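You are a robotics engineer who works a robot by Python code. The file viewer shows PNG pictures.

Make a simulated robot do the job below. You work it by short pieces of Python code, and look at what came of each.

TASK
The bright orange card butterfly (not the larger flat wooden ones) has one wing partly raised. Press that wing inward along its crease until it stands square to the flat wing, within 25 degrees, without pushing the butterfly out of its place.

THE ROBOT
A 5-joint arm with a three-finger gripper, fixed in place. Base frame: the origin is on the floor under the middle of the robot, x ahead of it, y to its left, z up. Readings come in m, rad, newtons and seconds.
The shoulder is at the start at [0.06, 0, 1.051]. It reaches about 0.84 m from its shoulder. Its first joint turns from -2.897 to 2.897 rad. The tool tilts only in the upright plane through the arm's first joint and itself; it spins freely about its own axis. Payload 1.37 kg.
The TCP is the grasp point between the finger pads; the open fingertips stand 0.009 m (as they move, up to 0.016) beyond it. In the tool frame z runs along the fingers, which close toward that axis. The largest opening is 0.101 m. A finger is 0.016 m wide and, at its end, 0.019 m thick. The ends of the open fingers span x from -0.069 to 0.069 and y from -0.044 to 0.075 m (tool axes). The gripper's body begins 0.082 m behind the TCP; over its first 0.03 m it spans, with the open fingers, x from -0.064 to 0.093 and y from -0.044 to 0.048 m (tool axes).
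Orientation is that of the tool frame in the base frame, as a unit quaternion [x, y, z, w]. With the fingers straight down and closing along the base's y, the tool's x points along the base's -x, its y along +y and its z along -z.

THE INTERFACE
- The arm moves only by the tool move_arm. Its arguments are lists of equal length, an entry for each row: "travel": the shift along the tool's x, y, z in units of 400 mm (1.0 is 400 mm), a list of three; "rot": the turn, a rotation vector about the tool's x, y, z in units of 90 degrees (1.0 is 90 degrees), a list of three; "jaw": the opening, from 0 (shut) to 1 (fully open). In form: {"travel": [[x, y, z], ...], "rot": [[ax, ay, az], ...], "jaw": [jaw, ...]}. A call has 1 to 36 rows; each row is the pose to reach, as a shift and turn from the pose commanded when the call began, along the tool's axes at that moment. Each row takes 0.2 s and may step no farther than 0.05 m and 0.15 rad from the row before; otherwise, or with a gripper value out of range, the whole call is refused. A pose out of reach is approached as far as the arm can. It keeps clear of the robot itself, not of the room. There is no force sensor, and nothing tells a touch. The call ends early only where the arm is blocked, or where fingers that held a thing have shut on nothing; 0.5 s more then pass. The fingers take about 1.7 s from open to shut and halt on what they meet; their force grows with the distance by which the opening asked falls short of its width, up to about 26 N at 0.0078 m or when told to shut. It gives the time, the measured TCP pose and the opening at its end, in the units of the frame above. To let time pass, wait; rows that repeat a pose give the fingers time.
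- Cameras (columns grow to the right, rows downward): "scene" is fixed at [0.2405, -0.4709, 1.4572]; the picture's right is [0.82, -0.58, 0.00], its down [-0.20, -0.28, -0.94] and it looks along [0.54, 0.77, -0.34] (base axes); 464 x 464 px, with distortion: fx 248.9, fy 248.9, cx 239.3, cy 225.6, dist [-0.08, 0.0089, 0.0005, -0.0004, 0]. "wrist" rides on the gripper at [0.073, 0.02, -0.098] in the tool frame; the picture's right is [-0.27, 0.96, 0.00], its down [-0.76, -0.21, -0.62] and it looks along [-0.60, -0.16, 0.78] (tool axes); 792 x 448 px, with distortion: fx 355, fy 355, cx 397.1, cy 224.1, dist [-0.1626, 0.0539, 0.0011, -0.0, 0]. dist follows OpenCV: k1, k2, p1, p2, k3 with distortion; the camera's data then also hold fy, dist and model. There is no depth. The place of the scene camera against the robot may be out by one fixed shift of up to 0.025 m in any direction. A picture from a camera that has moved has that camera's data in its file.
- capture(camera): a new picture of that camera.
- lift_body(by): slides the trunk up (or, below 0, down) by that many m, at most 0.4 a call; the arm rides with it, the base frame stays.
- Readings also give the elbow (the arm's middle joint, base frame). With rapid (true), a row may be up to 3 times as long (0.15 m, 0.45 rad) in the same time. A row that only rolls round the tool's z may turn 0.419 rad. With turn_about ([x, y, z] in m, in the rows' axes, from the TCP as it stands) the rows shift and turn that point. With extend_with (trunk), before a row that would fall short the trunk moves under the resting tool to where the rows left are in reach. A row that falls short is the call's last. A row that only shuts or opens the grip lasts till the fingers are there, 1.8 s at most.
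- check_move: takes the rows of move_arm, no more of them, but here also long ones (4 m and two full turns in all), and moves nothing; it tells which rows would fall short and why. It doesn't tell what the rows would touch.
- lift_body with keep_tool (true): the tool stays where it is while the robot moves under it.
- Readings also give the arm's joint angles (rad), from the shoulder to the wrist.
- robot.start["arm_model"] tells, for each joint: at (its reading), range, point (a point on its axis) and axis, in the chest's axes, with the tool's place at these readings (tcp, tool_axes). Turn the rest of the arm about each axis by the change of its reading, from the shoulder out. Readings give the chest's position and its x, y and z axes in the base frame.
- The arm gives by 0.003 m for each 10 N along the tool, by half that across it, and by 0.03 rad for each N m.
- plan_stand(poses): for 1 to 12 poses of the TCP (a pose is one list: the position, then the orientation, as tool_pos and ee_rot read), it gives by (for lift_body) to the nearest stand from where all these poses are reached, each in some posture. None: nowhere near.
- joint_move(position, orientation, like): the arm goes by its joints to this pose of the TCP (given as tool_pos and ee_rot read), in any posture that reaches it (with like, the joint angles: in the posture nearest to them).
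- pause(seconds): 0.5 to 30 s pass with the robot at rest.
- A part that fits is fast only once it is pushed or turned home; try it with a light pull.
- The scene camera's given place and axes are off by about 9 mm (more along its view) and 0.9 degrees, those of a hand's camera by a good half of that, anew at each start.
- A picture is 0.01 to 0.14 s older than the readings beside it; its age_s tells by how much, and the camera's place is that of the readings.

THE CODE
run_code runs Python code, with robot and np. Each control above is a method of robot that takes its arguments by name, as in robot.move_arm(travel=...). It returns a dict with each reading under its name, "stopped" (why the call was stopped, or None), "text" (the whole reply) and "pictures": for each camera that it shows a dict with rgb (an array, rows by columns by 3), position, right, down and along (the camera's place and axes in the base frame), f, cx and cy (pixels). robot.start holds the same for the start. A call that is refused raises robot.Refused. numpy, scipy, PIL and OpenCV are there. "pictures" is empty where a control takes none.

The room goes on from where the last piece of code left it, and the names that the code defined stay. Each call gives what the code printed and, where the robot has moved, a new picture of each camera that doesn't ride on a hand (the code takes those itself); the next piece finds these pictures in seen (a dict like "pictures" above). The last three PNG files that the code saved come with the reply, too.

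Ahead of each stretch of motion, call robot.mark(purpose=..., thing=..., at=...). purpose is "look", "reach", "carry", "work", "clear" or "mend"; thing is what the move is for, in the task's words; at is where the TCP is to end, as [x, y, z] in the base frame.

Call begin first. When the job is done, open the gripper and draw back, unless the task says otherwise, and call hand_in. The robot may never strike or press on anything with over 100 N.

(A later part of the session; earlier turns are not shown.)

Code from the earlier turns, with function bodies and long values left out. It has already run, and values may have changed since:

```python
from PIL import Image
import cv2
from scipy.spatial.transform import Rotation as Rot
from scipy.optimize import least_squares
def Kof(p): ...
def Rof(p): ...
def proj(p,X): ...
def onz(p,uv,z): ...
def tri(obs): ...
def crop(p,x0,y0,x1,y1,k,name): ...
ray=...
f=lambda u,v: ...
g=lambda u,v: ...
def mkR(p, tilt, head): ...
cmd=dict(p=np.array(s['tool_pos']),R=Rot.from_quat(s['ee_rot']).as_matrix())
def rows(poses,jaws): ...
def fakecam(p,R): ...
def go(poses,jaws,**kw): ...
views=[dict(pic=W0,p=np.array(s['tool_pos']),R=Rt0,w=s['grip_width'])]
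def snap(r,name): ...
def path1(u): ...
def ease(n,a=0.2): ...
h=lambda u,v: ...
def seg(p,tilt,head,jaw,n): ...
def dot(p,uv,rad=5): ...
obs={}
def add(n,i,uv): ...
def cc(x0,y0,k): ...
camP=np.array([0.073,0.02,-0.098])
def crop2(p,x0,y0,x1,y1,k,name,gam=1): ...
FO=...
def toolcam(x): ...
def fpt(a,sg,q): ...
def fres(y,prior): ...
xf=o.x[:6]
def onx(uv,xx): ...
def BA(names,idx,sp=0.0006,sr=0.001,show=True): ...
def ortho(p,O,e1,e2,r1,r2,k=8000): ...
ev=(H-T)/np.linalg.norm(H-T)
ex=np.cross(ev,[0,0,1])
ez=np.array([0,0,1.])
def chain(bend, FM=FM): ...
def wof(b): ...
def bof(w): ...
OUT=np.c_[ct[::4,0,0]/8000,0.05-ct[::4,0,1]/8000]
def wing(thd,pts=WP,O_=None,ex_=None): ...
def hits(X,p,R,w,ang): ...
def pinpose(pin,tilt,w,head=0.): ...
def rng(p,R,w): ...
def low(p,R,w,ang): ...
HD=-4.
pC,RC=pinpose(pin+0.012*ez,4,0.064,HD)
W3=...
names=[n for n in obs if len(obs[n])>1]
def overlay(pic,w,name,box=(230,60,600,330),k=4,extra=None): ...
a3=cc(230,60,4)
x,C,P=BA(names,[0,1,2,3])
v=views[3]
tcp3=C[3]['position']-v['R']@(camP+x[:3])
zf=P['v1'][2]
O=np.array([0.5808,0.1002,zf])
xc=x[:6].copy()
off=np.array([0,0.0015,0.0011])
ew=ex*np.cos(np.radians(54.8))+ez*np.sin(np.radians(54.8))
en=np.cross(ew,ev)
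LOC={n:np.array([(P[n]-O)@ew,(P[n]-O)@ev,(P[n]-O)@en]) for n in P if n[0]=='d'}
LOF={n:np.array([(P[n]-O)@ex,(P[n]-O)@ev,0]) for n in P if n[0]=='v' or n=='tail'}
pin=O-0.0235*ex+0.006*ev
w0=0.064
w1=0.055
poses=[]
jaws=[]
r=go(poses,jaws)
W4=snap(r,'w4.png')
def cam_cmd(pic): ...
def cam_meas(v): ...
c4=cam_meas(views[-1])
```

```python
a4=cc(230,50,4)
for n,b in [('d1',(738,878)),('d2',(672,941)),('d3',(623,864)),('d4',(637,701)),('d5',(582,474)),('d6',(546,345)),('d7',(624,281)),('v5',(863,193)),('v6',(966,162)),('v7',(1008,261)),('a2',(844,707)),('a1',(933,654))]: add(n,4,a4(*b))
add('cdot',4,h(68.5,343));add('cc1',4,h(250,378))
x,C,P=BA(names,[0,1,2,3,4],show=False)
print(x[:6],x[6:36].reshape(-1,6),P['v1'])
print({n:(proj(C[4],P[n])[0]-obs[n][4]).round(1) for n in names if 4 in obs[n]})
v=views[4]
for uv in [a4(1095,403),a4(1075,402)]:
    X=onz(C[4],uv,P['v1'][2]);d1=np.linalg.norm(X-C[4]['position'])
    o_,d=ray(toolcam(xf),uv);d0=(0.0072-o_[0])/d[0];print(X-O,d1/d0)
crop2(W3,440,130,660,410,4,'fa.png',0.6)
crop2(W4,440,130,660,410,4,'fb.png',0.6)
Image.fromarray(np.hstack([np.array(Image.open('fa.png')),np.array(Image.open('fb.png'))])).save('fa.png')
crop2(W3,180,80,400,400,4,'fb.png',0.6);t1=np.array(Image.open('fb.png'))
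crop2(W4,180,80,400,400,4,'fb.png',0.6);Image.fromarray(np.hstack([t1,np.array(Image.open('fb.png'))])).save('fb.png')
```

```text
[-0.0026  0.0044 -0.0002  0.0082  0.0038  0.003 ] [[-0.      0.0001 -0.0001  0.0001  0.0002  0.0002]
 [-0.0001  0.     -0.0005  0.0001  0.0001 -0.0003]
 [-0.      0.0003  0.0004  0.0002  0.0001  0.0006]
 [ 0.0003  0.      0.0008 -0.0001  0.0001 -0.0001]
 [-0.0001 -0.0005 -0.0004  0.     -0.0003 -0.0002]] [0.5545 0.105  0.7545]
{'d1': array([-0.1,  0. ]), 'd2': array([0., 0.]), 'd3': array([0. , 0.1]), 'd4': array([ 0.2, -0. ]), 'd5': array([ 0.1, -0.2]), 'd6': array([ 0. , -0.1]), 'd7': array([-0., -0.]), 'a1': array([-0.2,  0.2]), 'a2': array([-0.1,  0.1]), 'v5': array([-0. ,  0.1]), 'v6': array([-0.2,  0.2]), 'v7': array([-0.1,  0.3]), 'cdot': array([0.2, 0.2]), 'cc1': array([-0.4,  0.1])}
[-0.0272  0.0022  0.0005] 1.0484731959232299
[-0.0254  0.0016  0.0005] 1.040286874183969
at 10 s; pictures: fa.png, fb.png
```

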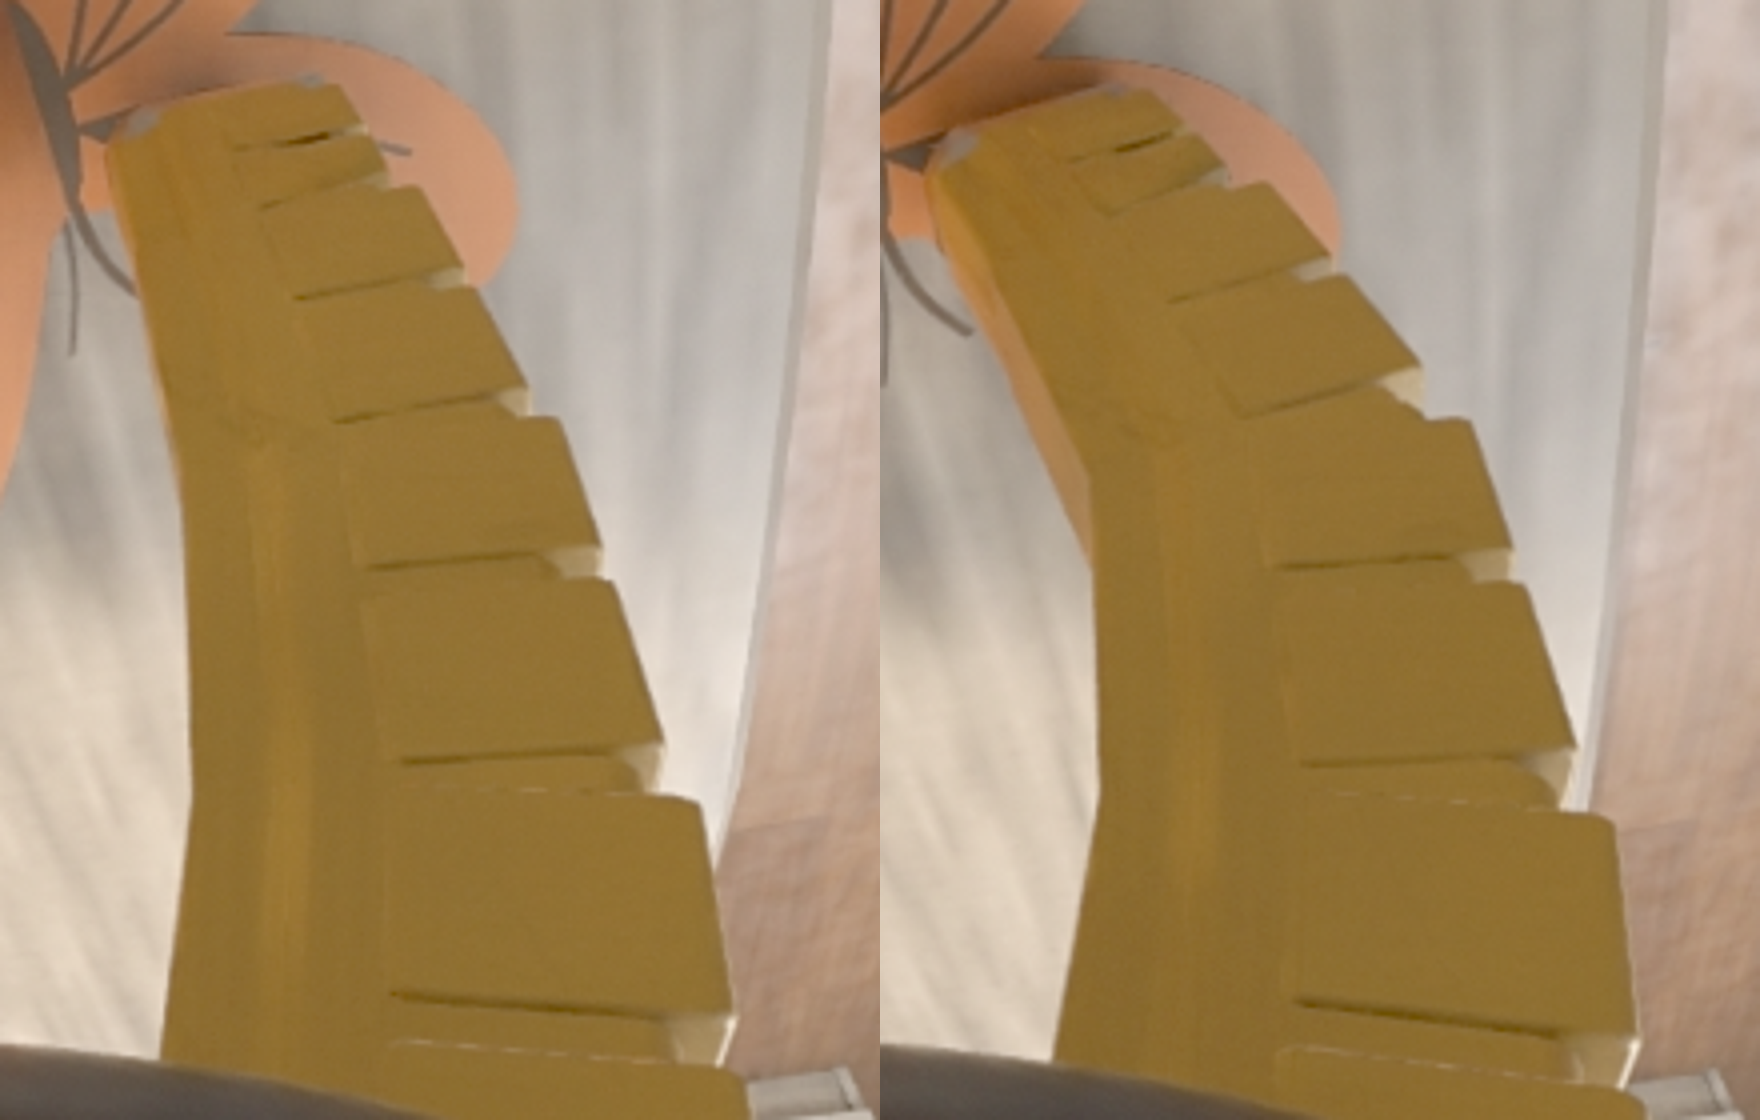

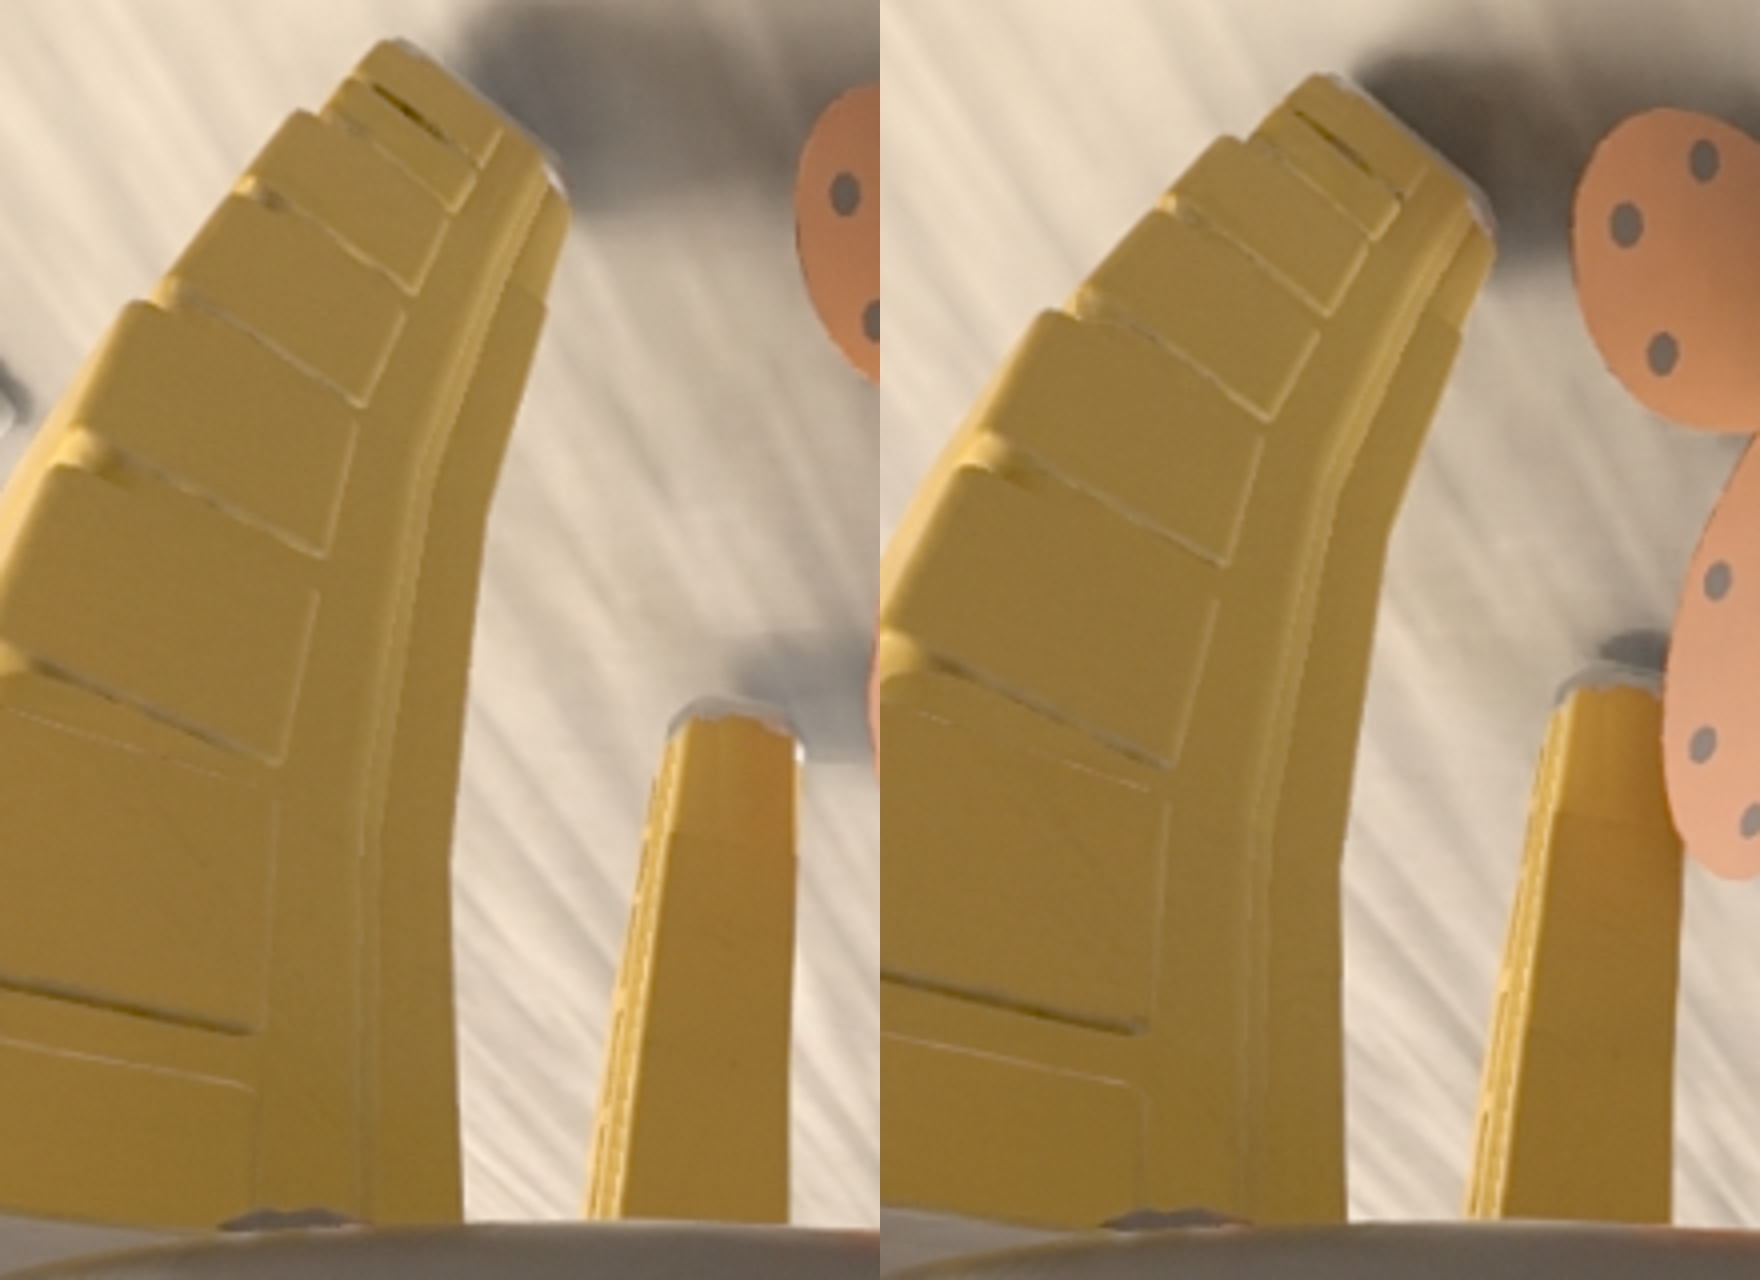

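```python
xf_old=xf.copy();sc=1.045
xf=np.r_[(camP[:2]+xf_old[:2])*sc-camP[:2], 0.008-(0.008-camP[2]-xf_old[2])*sc-camP[2], xf_old[3:]];print(xf)
x,C,P=BA(names,[0,1,2,3,4],show=False);print(x[:6],P['v1'],P['tail'])
tc=toolcam(xf)
A3=cc(180,80,4);B3=cc(440,130,4);A4=lambda u,v:A3(u-880,v)
FV={0:{n:FO[n] for n in('step','pad','r1','r2','r3','out')},2:{n:FO[n+'2'] for n in('step','pad','r1','r2','r3','out')},
3:{'step':[(-30,1,A3(547,305)),(90,-1,B3(131,250)),(210,1,A3(672,830)),(210,-1,A3(799,856))],'pad':[(-30,1,A3(571,207)),(90,-1,B3(107,150)),(210,1,A3(692,717)),(210,-1,A3(795,737))],
   'r1':[(-30,1,A3(481,166)),(90,-1,B3(236,152))],'r2':[(-30,1,A3(455,212)),(90,-1,B3(258,210))],'r3':[(-30,1,A3(416,295)),(90,-1,B3(292,300))],'out':[(-30,1,A3(385,41)),(90,-1,B3(337,86))]},
4:{'step':[(-30,1,A4(1463,336)),(210,1,A4(1555,810))],'pad':[(-30,1,A4(1495,248)),(210,1,A4(1574,687))],'r1':[(-30,1,A4(1405,197))],'r2':[(-30,1,A4(1375,240))],'r3':[(-30,1,A4(1329,317))],'out':[(-30,1,A4(1315,75))]}}
def fit3(o_):
    return least_squares(lambda q:np.concatenate([proj(tc,fpt(a,sg,q))[0]-uv for a,sg,uv in o_]),[0.04,0.007,-0.02],x_scale=0.001).x
for i in (0,2,3): print(i,{n:fit3(o_) for n,o_ in FV[i].items()})
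k3=fit3([(-30,1,A3(487,515)),(90,-1,B3(182,490))]);k2=fit3([(-30,1,A3(450,865)),(90,-1,B3(192,795))]);print('kinks',k3,k2)
def rot2(b): return np.array([[np.cos(b),-np.sin(b)],[np.sin(b),np.cos(b)]])
a0=np.radians(23.7);tv=np.array([np.sin(a0),np.cos(a0)]);nv_=np.array([tv[1],-tv[0]])
ref=fit3(FV[0]['step'])[[0,2]]
def bendpt(q,b,m,link=3):
    J=[ref-tv*m[k]+nv_*m[3] for k in range(3)];ks=[m[4],m[5],1-m[4]-m[5]];q=np.array(q,float)
    for k in range(link-1,-1,-1): q=J[k]+rot2(b*ks[k])@(q-J[k])
    return q
fn=list(FV[0]);m0=np.array([0.08,0.052,0.024,0.008,1/3,1/3])
def mres(y):
    m=y[:6];bs=dict(zip((0,2,3,4),np.r_[0,y[6:9]]));Q=dict(zip(fn,y[9:].reshape(-1,3)))
    r=[(m-m0)/np.array([.01,.01,.01,.004,.03,.03])]
    for i in FV:
        for n,o_ in FV[i].items():
            q=bendpt(Q[n][[0,2]],bs[i],m)
            for a,sg,uv in o_: r.append((proj(tc,fpt(a,sg,[q[0],Q[n][1],q[1]]))[0]-uv)/0.6)
    r.append([(bendpt(ref-tv*m[2],bs[3],m,2)[1]-k3[2])/0.0015,(bendpt(ref-tv*m[1],bs[3],m,1)[1]-k2[2])/0.0015])
    return np.concatenate(r)
o=least_squares(mres,np.r_[m0,.24,.42,.5,np.ravel([fit3(FV[0][n]) for n in fn])],x_scale=0.001,loss='soft_l1')
mm=o.x[:6];Q=dict(zip(fn,o.x[9:].reshape(-1,3)));bs=o.x[6:9];print(o.cost,mm,np.degrees(bs),Q)
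for b in list(bs)+list(np.radians([35,40,45,50,55,60])):
    print(round(np.degrees(b),1),[bendpt(Q[n][[0,2]],b,mm) for n in('step','pad','out')])
```

```text
[ 0.0003  0.0054 -0.005   0.0083  0.0022  0.0026]
[ 0.0003  0.0051 -0.0049  0.0067  0.0017  0.0034] [0.5536 0.1027 0.7583] [0.58   0.0855 0.7582]
0 {'step': array([ 0.0524,  0.0067, -0.0084]), 'pad': array([0.0606, 0.006 , 0.0081]), 'r1': array([ 0.065 ,  0.0089, -0.0053]), 'r2': array([ 0.0617,  0.0084, -0.0126]), 'r3': array([ 0.0568,  0.0084, -0.0241]), 'out': array([ 0.0795,  0.0077, -0.001 ])}
2 {'step': array([ 0.0418,  0.0066, -0.0067]), 'pad': array([0.046 , 0.0059, 0.0112]), 'r1': array([ 0.0532,  0.0086, -0.0004]), 'r2': array([ 0.0516,  0.0091, -0.0099]), 'r3': array([ 0.0491,  0.0088, -0.0217]), 'out': array([0.0664, 0.0076, 0.0066])}
3 {'step': array([ 0.0333,  0.0066, -0.0061]), 'pad': array([0.0342, 0.0059, 0.0119]), 'r1': array([0.0434, 0.0094, 0.0003]), 'r2': array([ 0.0433,  0.009 , -0.008 ]), 'r3': array([ 0.0427,  0.0088, -0.02  ]), 'out': array([0.0549, 0.008 , 0.01  ])}
kinks [ 0.0319  0.0063 -0.0331] [ 0.0276  0.0057 -0.0571]
21.71645428843982 [0.0747 0.053  0.0274 0.0083 0.3228 0.3268] [12.2313 22.0329 26.0779] {'step': array([ 0.0526,  0.0066, -0.0084]), 'pad': array([0.0606, 0.006 , 0.0081]), 'r1': array([ 0.0649,  0.009 , -0.0055]), 'r2': array([ 0.0615,  0.009 , -0.0135]), 'r3': array([ 0.0567,  0.0085, -0.0244]), 'out': array([ 0.0795,  0.0075, -0.0007])}
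12.2 [array([ 0.0418, -0.0065]), array([0.0461, 0.0112]), array([0.0665, 0.0067])]
22.0 [array([ 0.0331, -0.0064]), array([0.0343, 0.0119]), array([0.0551, 0.0109])]
26.1 [array([ 0.0295, -0.0067]), array([0.0294, 0.0116]), array([0.0503, 0.0121])]
35.0 [array([ 0.0218, -0.008 ]), array([0.0189, 0.01  ]), array([0.0394, 0.0138])]
40.0 [array([ 0.0176, -0.0092]), array([0.0131, 0.0086]), array([0.0332, 0.0141])]
45.0 [array([ 0.0135, -0.0106]), array([0.0075, 0.0067]), array([0.027 , 0.0139])]
50.0 [array([ 0.0095, -0.0123]), array([0.002 , 0.0044]), array([0.0209, 0.0133])]
55.0 [array([ 0.0057, -0.0143]), array([-0.0032,  0.0017]), array([0.0148, 0.0122])]
60.0 [array([ 0.0021, -0.0165]), array([-0.0081, -0.0013]), array([0.0089, 0.0107])]
at 10 s; pictures: none, as the robot has not moved
```

```python
xc=x[:6].copy();zf=P['v1'][2]
O=np.mean([P[n]-LOF[n][0]*ex-LOF[n][1]*ev for n in LOF],0);print('O',O)
Ltip=(Q['pad'][[0,2]]-ref)@tv+0.0005
def chain(b):
    out=[];base=ref-nv_*0.0015;ends=[mm[0],mm[1],mm[2],-Ltip];ks=np.cumsum([mm[4],mm[5],1-mm[4]-mm[5]])
    for k in range(3):
        out.append((bendpt(base-tv*ends[k],b,mm,k+1),bendpt(base-tv*ends[k+1],b,mm,k+1),rot2(b*ks[k])@nv_))
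    return out
def wof(b): return 2*min(bendpt(Q[n][[0,2]],b,mm)[0] for n in('step','pad'))-0.0035
c=chain(bof(0.055))[-1];oc=c[1]+c[2]*0.019
pin_cmd=cmd['p']+cmd['R']@np.array([0,oc[0],oc[1]])-ez*abs(cmd['R'][2,0])*0.006
print('pin (commanded) rel',pin_cmd-off-O)
v=views[4];tcp4=C[4]['position']-v['R']@(camP+xc[:3]);print('tcp4',tcp4,tcp4-(cmd['p']-off),'pin actual',tcp4+v['R']@np.array([0,oc[0],oc[1]])-O)
v=views[3];print(C[3]['position']-v['R']@(camP+xc[:3])-pC)
pin=pin_cmd-off+ez*0.0065-ex*0.001
for tilt,w in [(4,.055),(4,.05),(5,.047),(6,.044),(8,.04),(10,.035),(12,.03),(14,.025),(16,.02),(17,.017),(18,.014)]:
    p,R=pinpose(pin,tilt,w,HD);print(tilt,w,p,rng(p,R,w),np.array([low(p,R,w,a) for a in(90,210,-30)]))
```

```text
O [0.5799 0.098  0.7583]
pin (commanded) rel [-0.0221  0.0082 -0.0035]
tcp4 [0.6003 0.1035 0.7768] [-0.0022  0.0006  0.0061] pin actual [-0.0245  0.0088  0.0031]
[ 0.     -0.0013 -0.0011]
4 0.055 [0.6016 0.1029 0.7773] (43, 101, array([0.0421, 0.032 ])) [0.003  0.008  0.0066]
4 0.05 [0.599  0.103  0.7774] (50, 103, array([0.0429, 0.0307])) [0.003  0.0078 0.0063]
5 0.047 [0.5972 0.1031 0.7782] (55, 105, array([0.0432, 0.0302])) [0.003  0.0088 0.007 ]
6 0.044 [0.5953 0.1032 0.7789] (60, 107, array([0.0436, 0.0296])) [0.003  0.0096 0.0076]
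8 0.04 [0.5926 0.1032 0.7801] (66, 110, array([0.0438, 0.0286])) [0.003  0.0114 0.0088]
10 0.035 [0.5894 0.1033 0.7811] (73, 113, array([0.0443, 0.0273])) [0.0029 0.0127 0.0096]
12 0.03 [0.5861 0.1034 0.7817] (79, 116, array([0.0441, 0.0262])) [0.0029 0.0137 0.0103]
14 0.025 [0.5828 0.1035 0.782 ] (86, 116, array([0.0437, 0.0248])) [0.0029 0.0143 0.0107]
16 0.02 [0.5795 0.1036 0.7821] (93, 117, array([ 0.0253, -0.0092])) [0.0029 0.0146 0.0108]
17 0.017 [0.5777 0.1037 0.7819] (100, 117, array([ 0.0173, -0.0047])) [0.0029 0.0145 0.0107]
18 0.014 [0.5758 0.1038 0.7816] (108, 118, array([ 0.0169, -0.0032])) [0.0029 0.0144 0.0105]
at 10 s; pictures: none, as the robot has not moved
```

```python
pinc=pin_cmd+ez*0.0045-ex*0.001
steps=[(4,.055),(4,.0515),(4.7,.048),(6,.0445),(7.5,.041),(9,.0375),(10.5,.034)]
poses=[pinpose(pin_cmd+ez*0.003-ex*0.0007,4,.055,HD)]+[pinpose(pinc,t,w,HD) for t,w in steps]
jaws=[w/0.101 for t,w in steps]+[steps[-1][1]/0.101]
robot.mark(purpose='work',thing='raised wing of the orange card butterfly',at=poses[-1][0].tolist())
r=go(poses,jaws);W5=snap(r,'w5.png')
def overlay(pic,w,name,box=(230,50,600,330),k=4,extra=None):
    x0,y0,x1,y1=box
    im=np.array(Image.fromarray(((pic['rgb'][y0:y1,x0:x1]/255.)**0.7*255).astype(np.uint8)).resize(((x1-x0)*k,(y1-y0)*k),Image.BICUBIC))
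    px=lambda uv:np.round((uv-[x0,y0]+.5)*k-.5).astype(np.int32)
    tc=toolcam(xf);b=bof(w)
    for a,sg in[(-30,1),(90,-1),(210,1)]:
        pts=[]
        for n in('step','pad','out'):
            q=bendpt(Q[n][[0,2]],b,mm);pts.append(fpt(a,sg,[q[0],Q[n][1],q[1]]))
        cv2.polylines(im,[px(proj(tc,pts))],False,(0,255,255),1)
    for e in extra or []: cv2.polylines(im,[px(e)],True,(0,0,255),1)
    Image.fromarray(im).save(name)
c5=cam_meas(views[-1])
overlay(W5,.034,'ov.png',extra=[proj(c5,wing(74,OUT)),proj(c5,wing(180,OUT))])
```

```text
t: 11.9
tool_pos: [0.5869, 0.1039, 0.7815]
ee_rot: [-0.678, 0.729, -0.047, 0.076]
grip_width: 0.032
joint angles: [-0.194, 1.019, 0.0, 1.459, 0.0, 0.485, -1.307]
elbow: [0.3595, 0.0572, 1.1951]
joints allow a turn about the tool's z of: [4.189, -1.571]
trunk travel left (down, up): [-0.45, 0.14]
chest position: [0.0001, 0.0009, 1.0508]
chest axes: [[1.0, 0.0, -0.0003], [0.0, 1.0, -0.001], [0.0003, 0.001, 1.0]]
err [-0.0018 -0.0009  0.0011] [ 0.0006  0.0044 -0.0067]
at 12 s; pictures: scene, w5.png, ov.png
```

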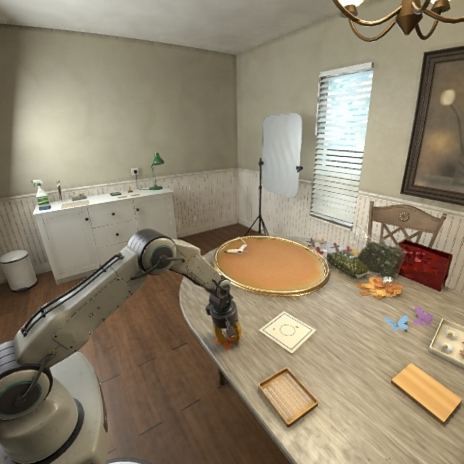

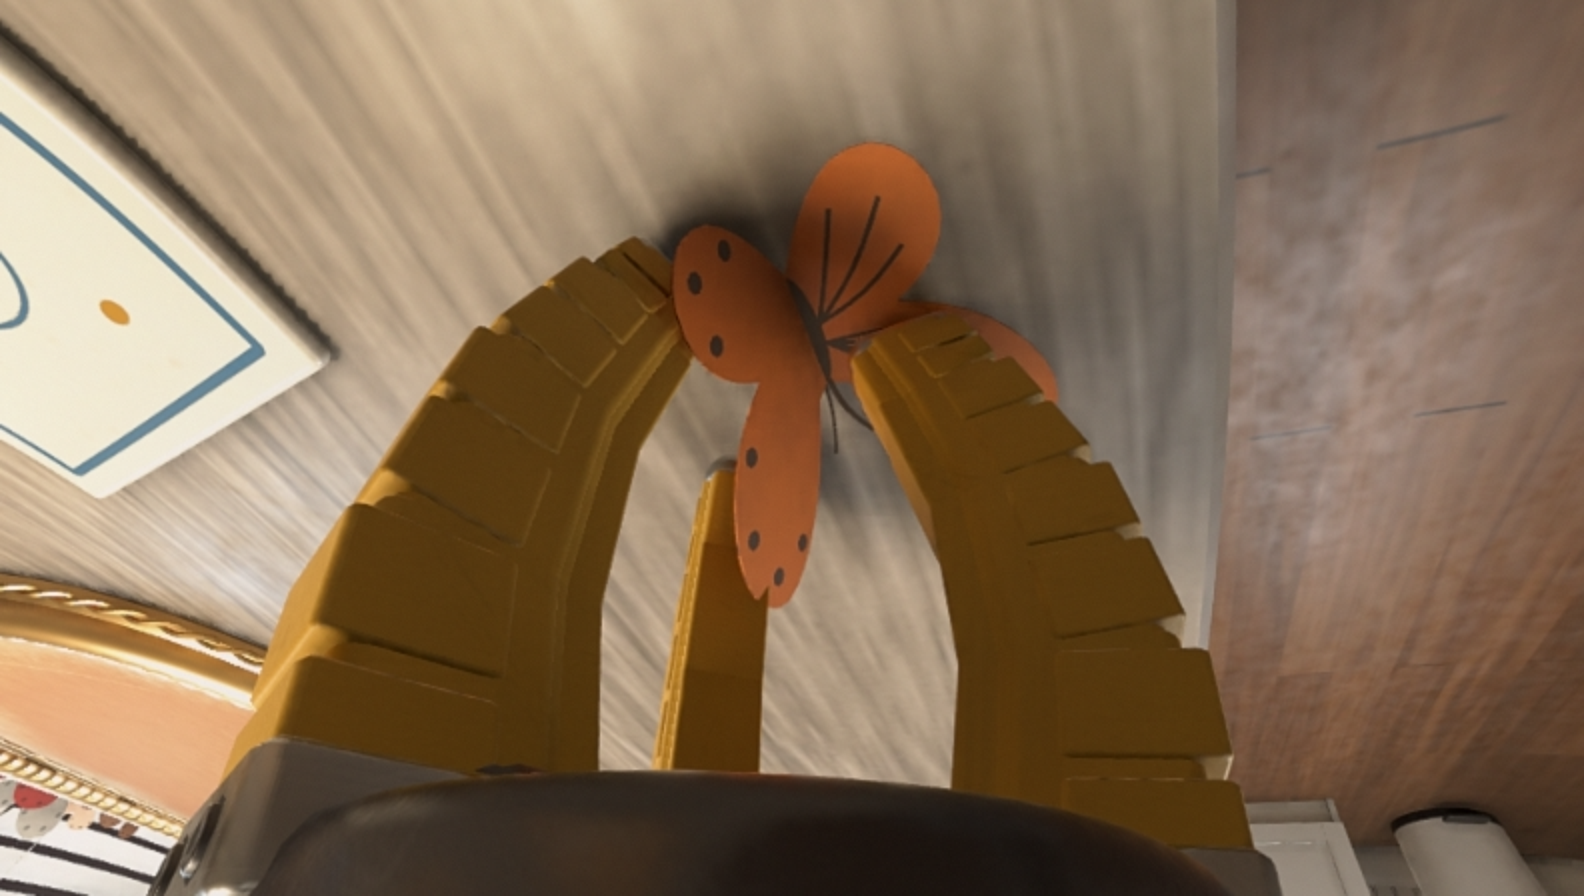

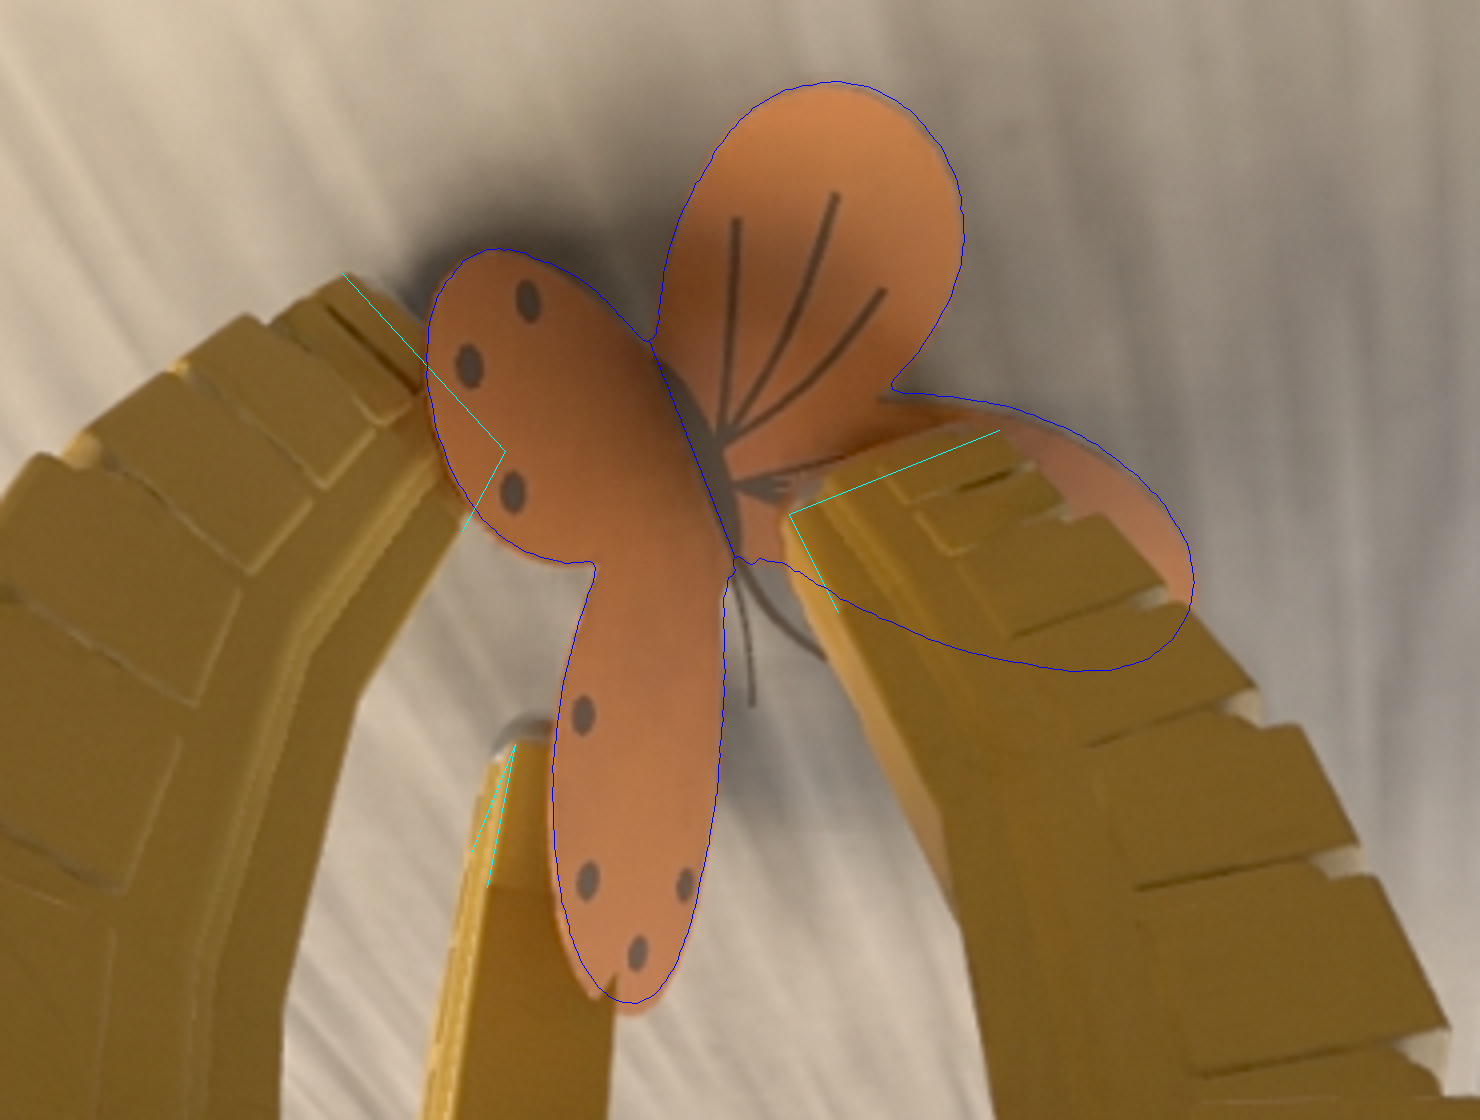

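```python
steps=[(12,.0305),(13.5,.027),(15,.0235),(16.5,.02),(18,.0165)]
pinc=pinc+ez*0.0003
poses=[pinpose(pinc,11,.033,HD)]+[pinpose(pinc,t,w,HD) for t,w in steps]
jaws=[w/0.101 for t,w in steps]+[steps[-1][1]/0.101]
robot.mark(purpose='work',thing='raised wing of the orange card butterfly',at=poses[-1][0].tolist())
r=go(poses,jaws);W6=snap(r,'w6.png')
c6=cam_meas(views[-1])
overlay(W6,.0165,'ov.png',extra=[proj(c6,wing(100,OUT)),proj(c6,wing(180,OUT))])
```

```text
t: 13.6
tool_pos: [0.5755, 0.1043, 0.7816]
ee_rot: [-0.68, 0.717, -0.081, 0.13]
grip_width: 0.0156
joint angles: [-0.199, 0.951, 0.0, 1.679, 0.0, 0.201, -1.319]
elbow: [0.3481, 0.0568, 1.2199]
joints allow a turn about the tool's z of: [4.189, -1.571]
trunk travel left (down, up): [-0.45, 0.14]
chest position: [0.0001, 0.0009, 1.0508]
chest axes: [[1.0, 0.0, -0.0003], [0.0, 1.0, -0.001], [0.0003, 0.001, 1.0]]
err [-0.0016 -0.0009  0.    ] [-0.0019  0.0064  0.0042]
at 14 s; pictures: scene, w6.png, ov.png
```

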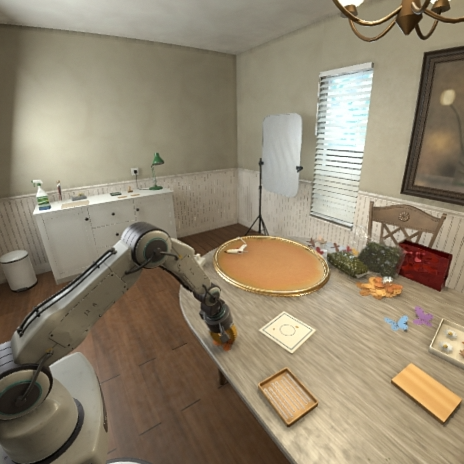

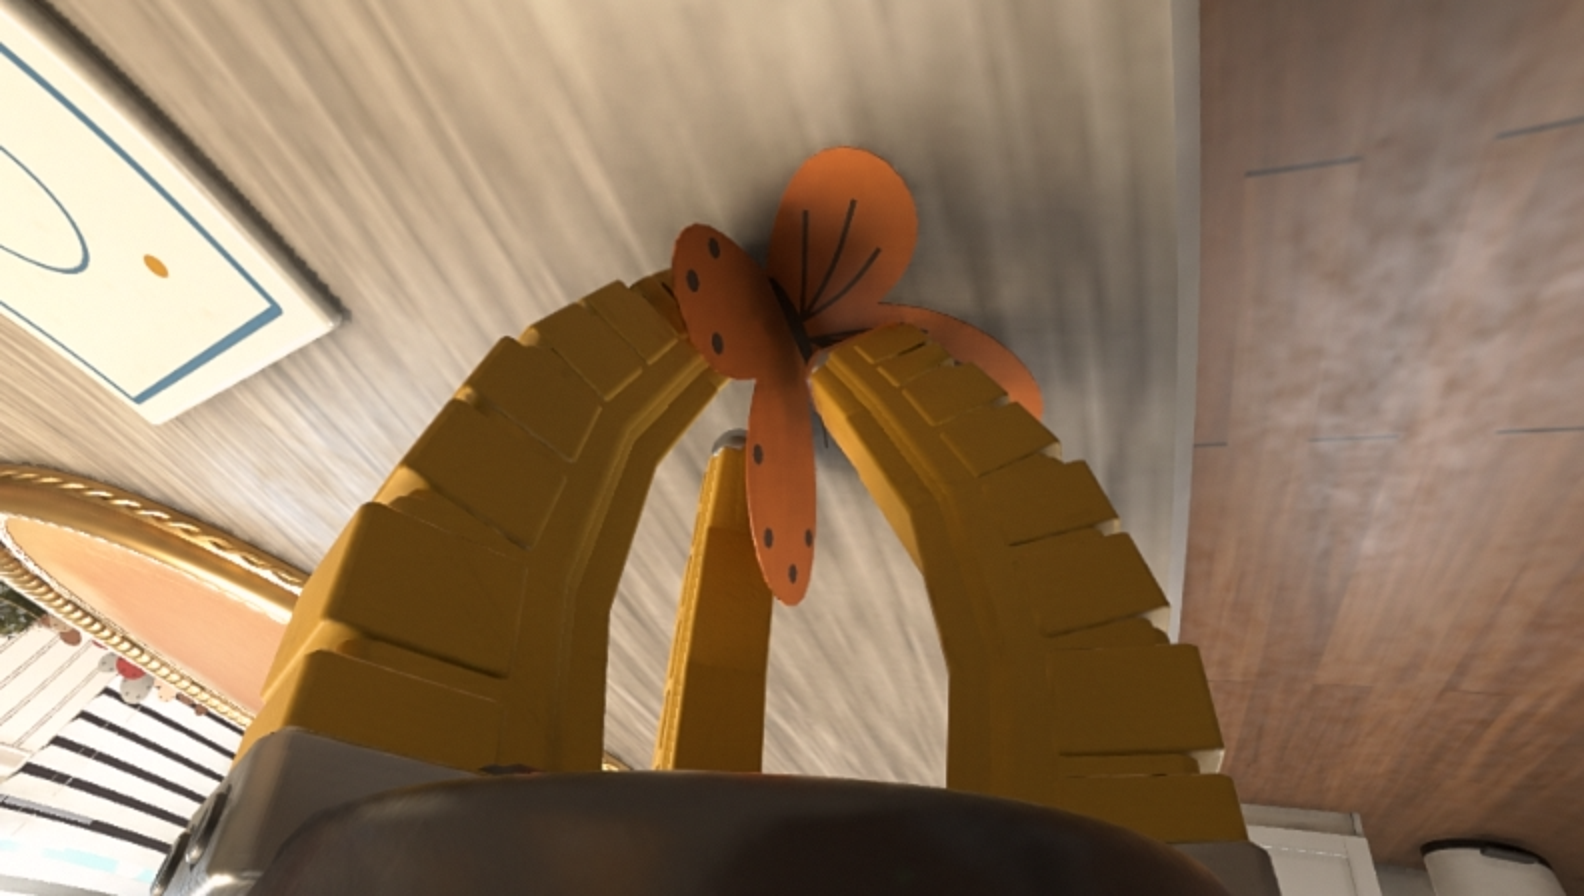

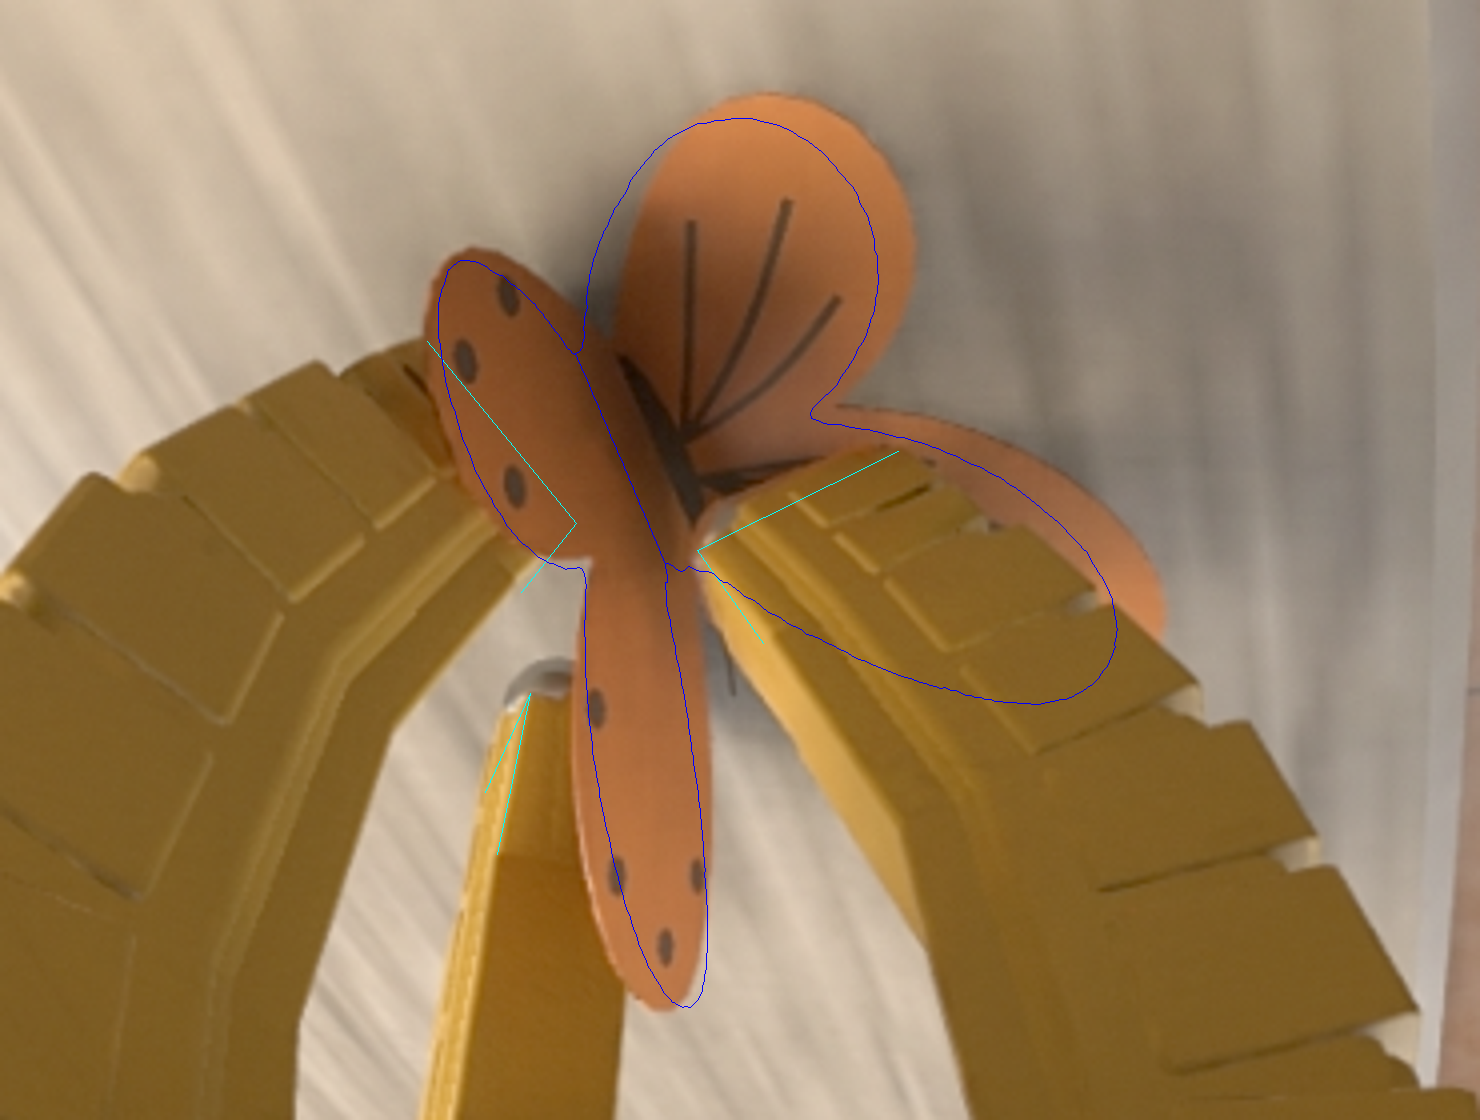

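```python
LOC={n:np.array([(P[n]-O)@ew,(P[n]-O)@ev,(P[n]-O)@en]) for n in P if n[0]=='d'}
LOF={n:np.array([(P[n]-O)@ex,(P[n]-O)@ev,0]) for n in P if n[0]=='v' or n in('tail','a1')}
def track(cam,pts):
    def res(y):
        q=dict(cam);q['position']=cam['position']+y[7:10]
        Rb=Rot.from_rotvec(y[3:6]).as_matrix();t=y[6];ew_=ex*np.cos(t)+ez*np.sin(t);en_=np.cross(ew_,ev)
        r=[y[7:10]/0.0006,[y[2]/0.001,y[3]/0.03,y[4]/0.03]]
        for n,uv in pts.items():
            if n in LOC: X=O+y[:3]+Rb@(LOC[n]@np.array([ew_,ev,en_]))
            elif n in LOF: X=O+y[:3]+Rb@(LOF[n]@np.array([ex,ev,ez]))
            else: X=P[n]
            r.append((proj(q,X)[0]-uv)/0.4)
        return np.concatenate(r)
    o=least_squares(res,[0,0,0,0,0,0,1.4,0,0,0],x_scale=0.001);y=o.x
    print('cost %.1f'%o.cost,'shift mm',y[:3]*1000,'rot deg',np.degrees(y[3:6]),'wing',np.degrees(y[6]),'cam',y[7:]*1000);return y
y5=track(c5,{**{n:a4(*b) for n,b in dict(d1=(685,885),d2=(637,954),d3=(588,881),d4=(583,716),d5=(513,493),d6=(469,366),d7=(528,301),v5=(737,217),v6=(836,193),v7=(885,289)).items()},'cdot':h(114.5,312),'cc1':h(263,352)})
y6=track(c6,{**{n:a4(*b) for n,b in dict(d1=(697,876),d2=(665,947),d3=(617,876),d4=(597,709),d5=(514,486),d6=(464,361),d7=(508,296),v5=(691,220),v6=(788,199),v7=(839,297)).items()},'cdot':h(155.5,266),'cc1':h(281,312)})
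```

```text
cost 4.9 shift mm [-0.1827 -0.4913  0.313 ] rot deg [ 0.009   0.4005 -0.4578] wing 74.91959791231727 cam [-0.013  -0.512  -0.6025]
cost 4.3 shift mm [-4.5952 -0.9291 -0.5943] rot deg [0.1592 0.55   0.9631] wing 91.70330255802104 cam [-0.1842 -0.159  -0.4043]
at 14 s; pictures: none, as the robot has not moved
```

```python
steps=[(17.3,.021),(16.6,.026),(15.9,.031),(15.2,.036),(14.6,.041),(14,.046)]
p,R=pinpose(pinc-off+ez*0.002,14,.046,HD);Ob=O.copy();O=Ob+np.r_[y6[:2],0];print(rng(p,R,.046));O=Ob
poses=[pinpose(pinc,17.8,.018,HD)]+[pinpose(pinc,t,w,HD) for t,w in steps]
jaws=[w/0.101 for t,w in steps]+[steps[-1][1]/0.101]
robot.mark(purpose='clear',thing='raised wing of the orange card butterfly',at=poses[-1][0].tolist())
r=go(poses,jaws);W7=snap(r,'w7.png')
c7=cam_meas(views[-1])
overlay(W7,.046,'ov.png',extra=[proj(c7,wing(90,OUT)),proj(c7,wing(180,OUT))])
```

```text
(57, 93, array([0.0435, 0.0298]))
t: 15.5
tool_pos: [0.5927, 0.1037, 0.783]
ee_rot: [-0.681, 0.723, -0.065, 0.101]
grip_width: 0.0455
joint angles: [-0.19, 0.997, 0.0, 1.518, 0.0, 0.384, -1.319]
elbow: [0.3585, 0.0562, 1.2067]
joints allow a turn about the tool's z of: [4.189, -1.571]
trunk travel left (down, up): [-0.45, 0.14]
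chest position: [-0.0001, 0.001, 1.0508]
chest axes: [[1.0, 0.0, -0.0001], [0.0, 1.0, -0.001], [0.0001, 0.001, 1.0]]
err [-0.0009 -0.0006 -0.0007] [-0.0032  0.0031  0.0023]
at 15 s; pictures: scene, w7.png, ov.png
```

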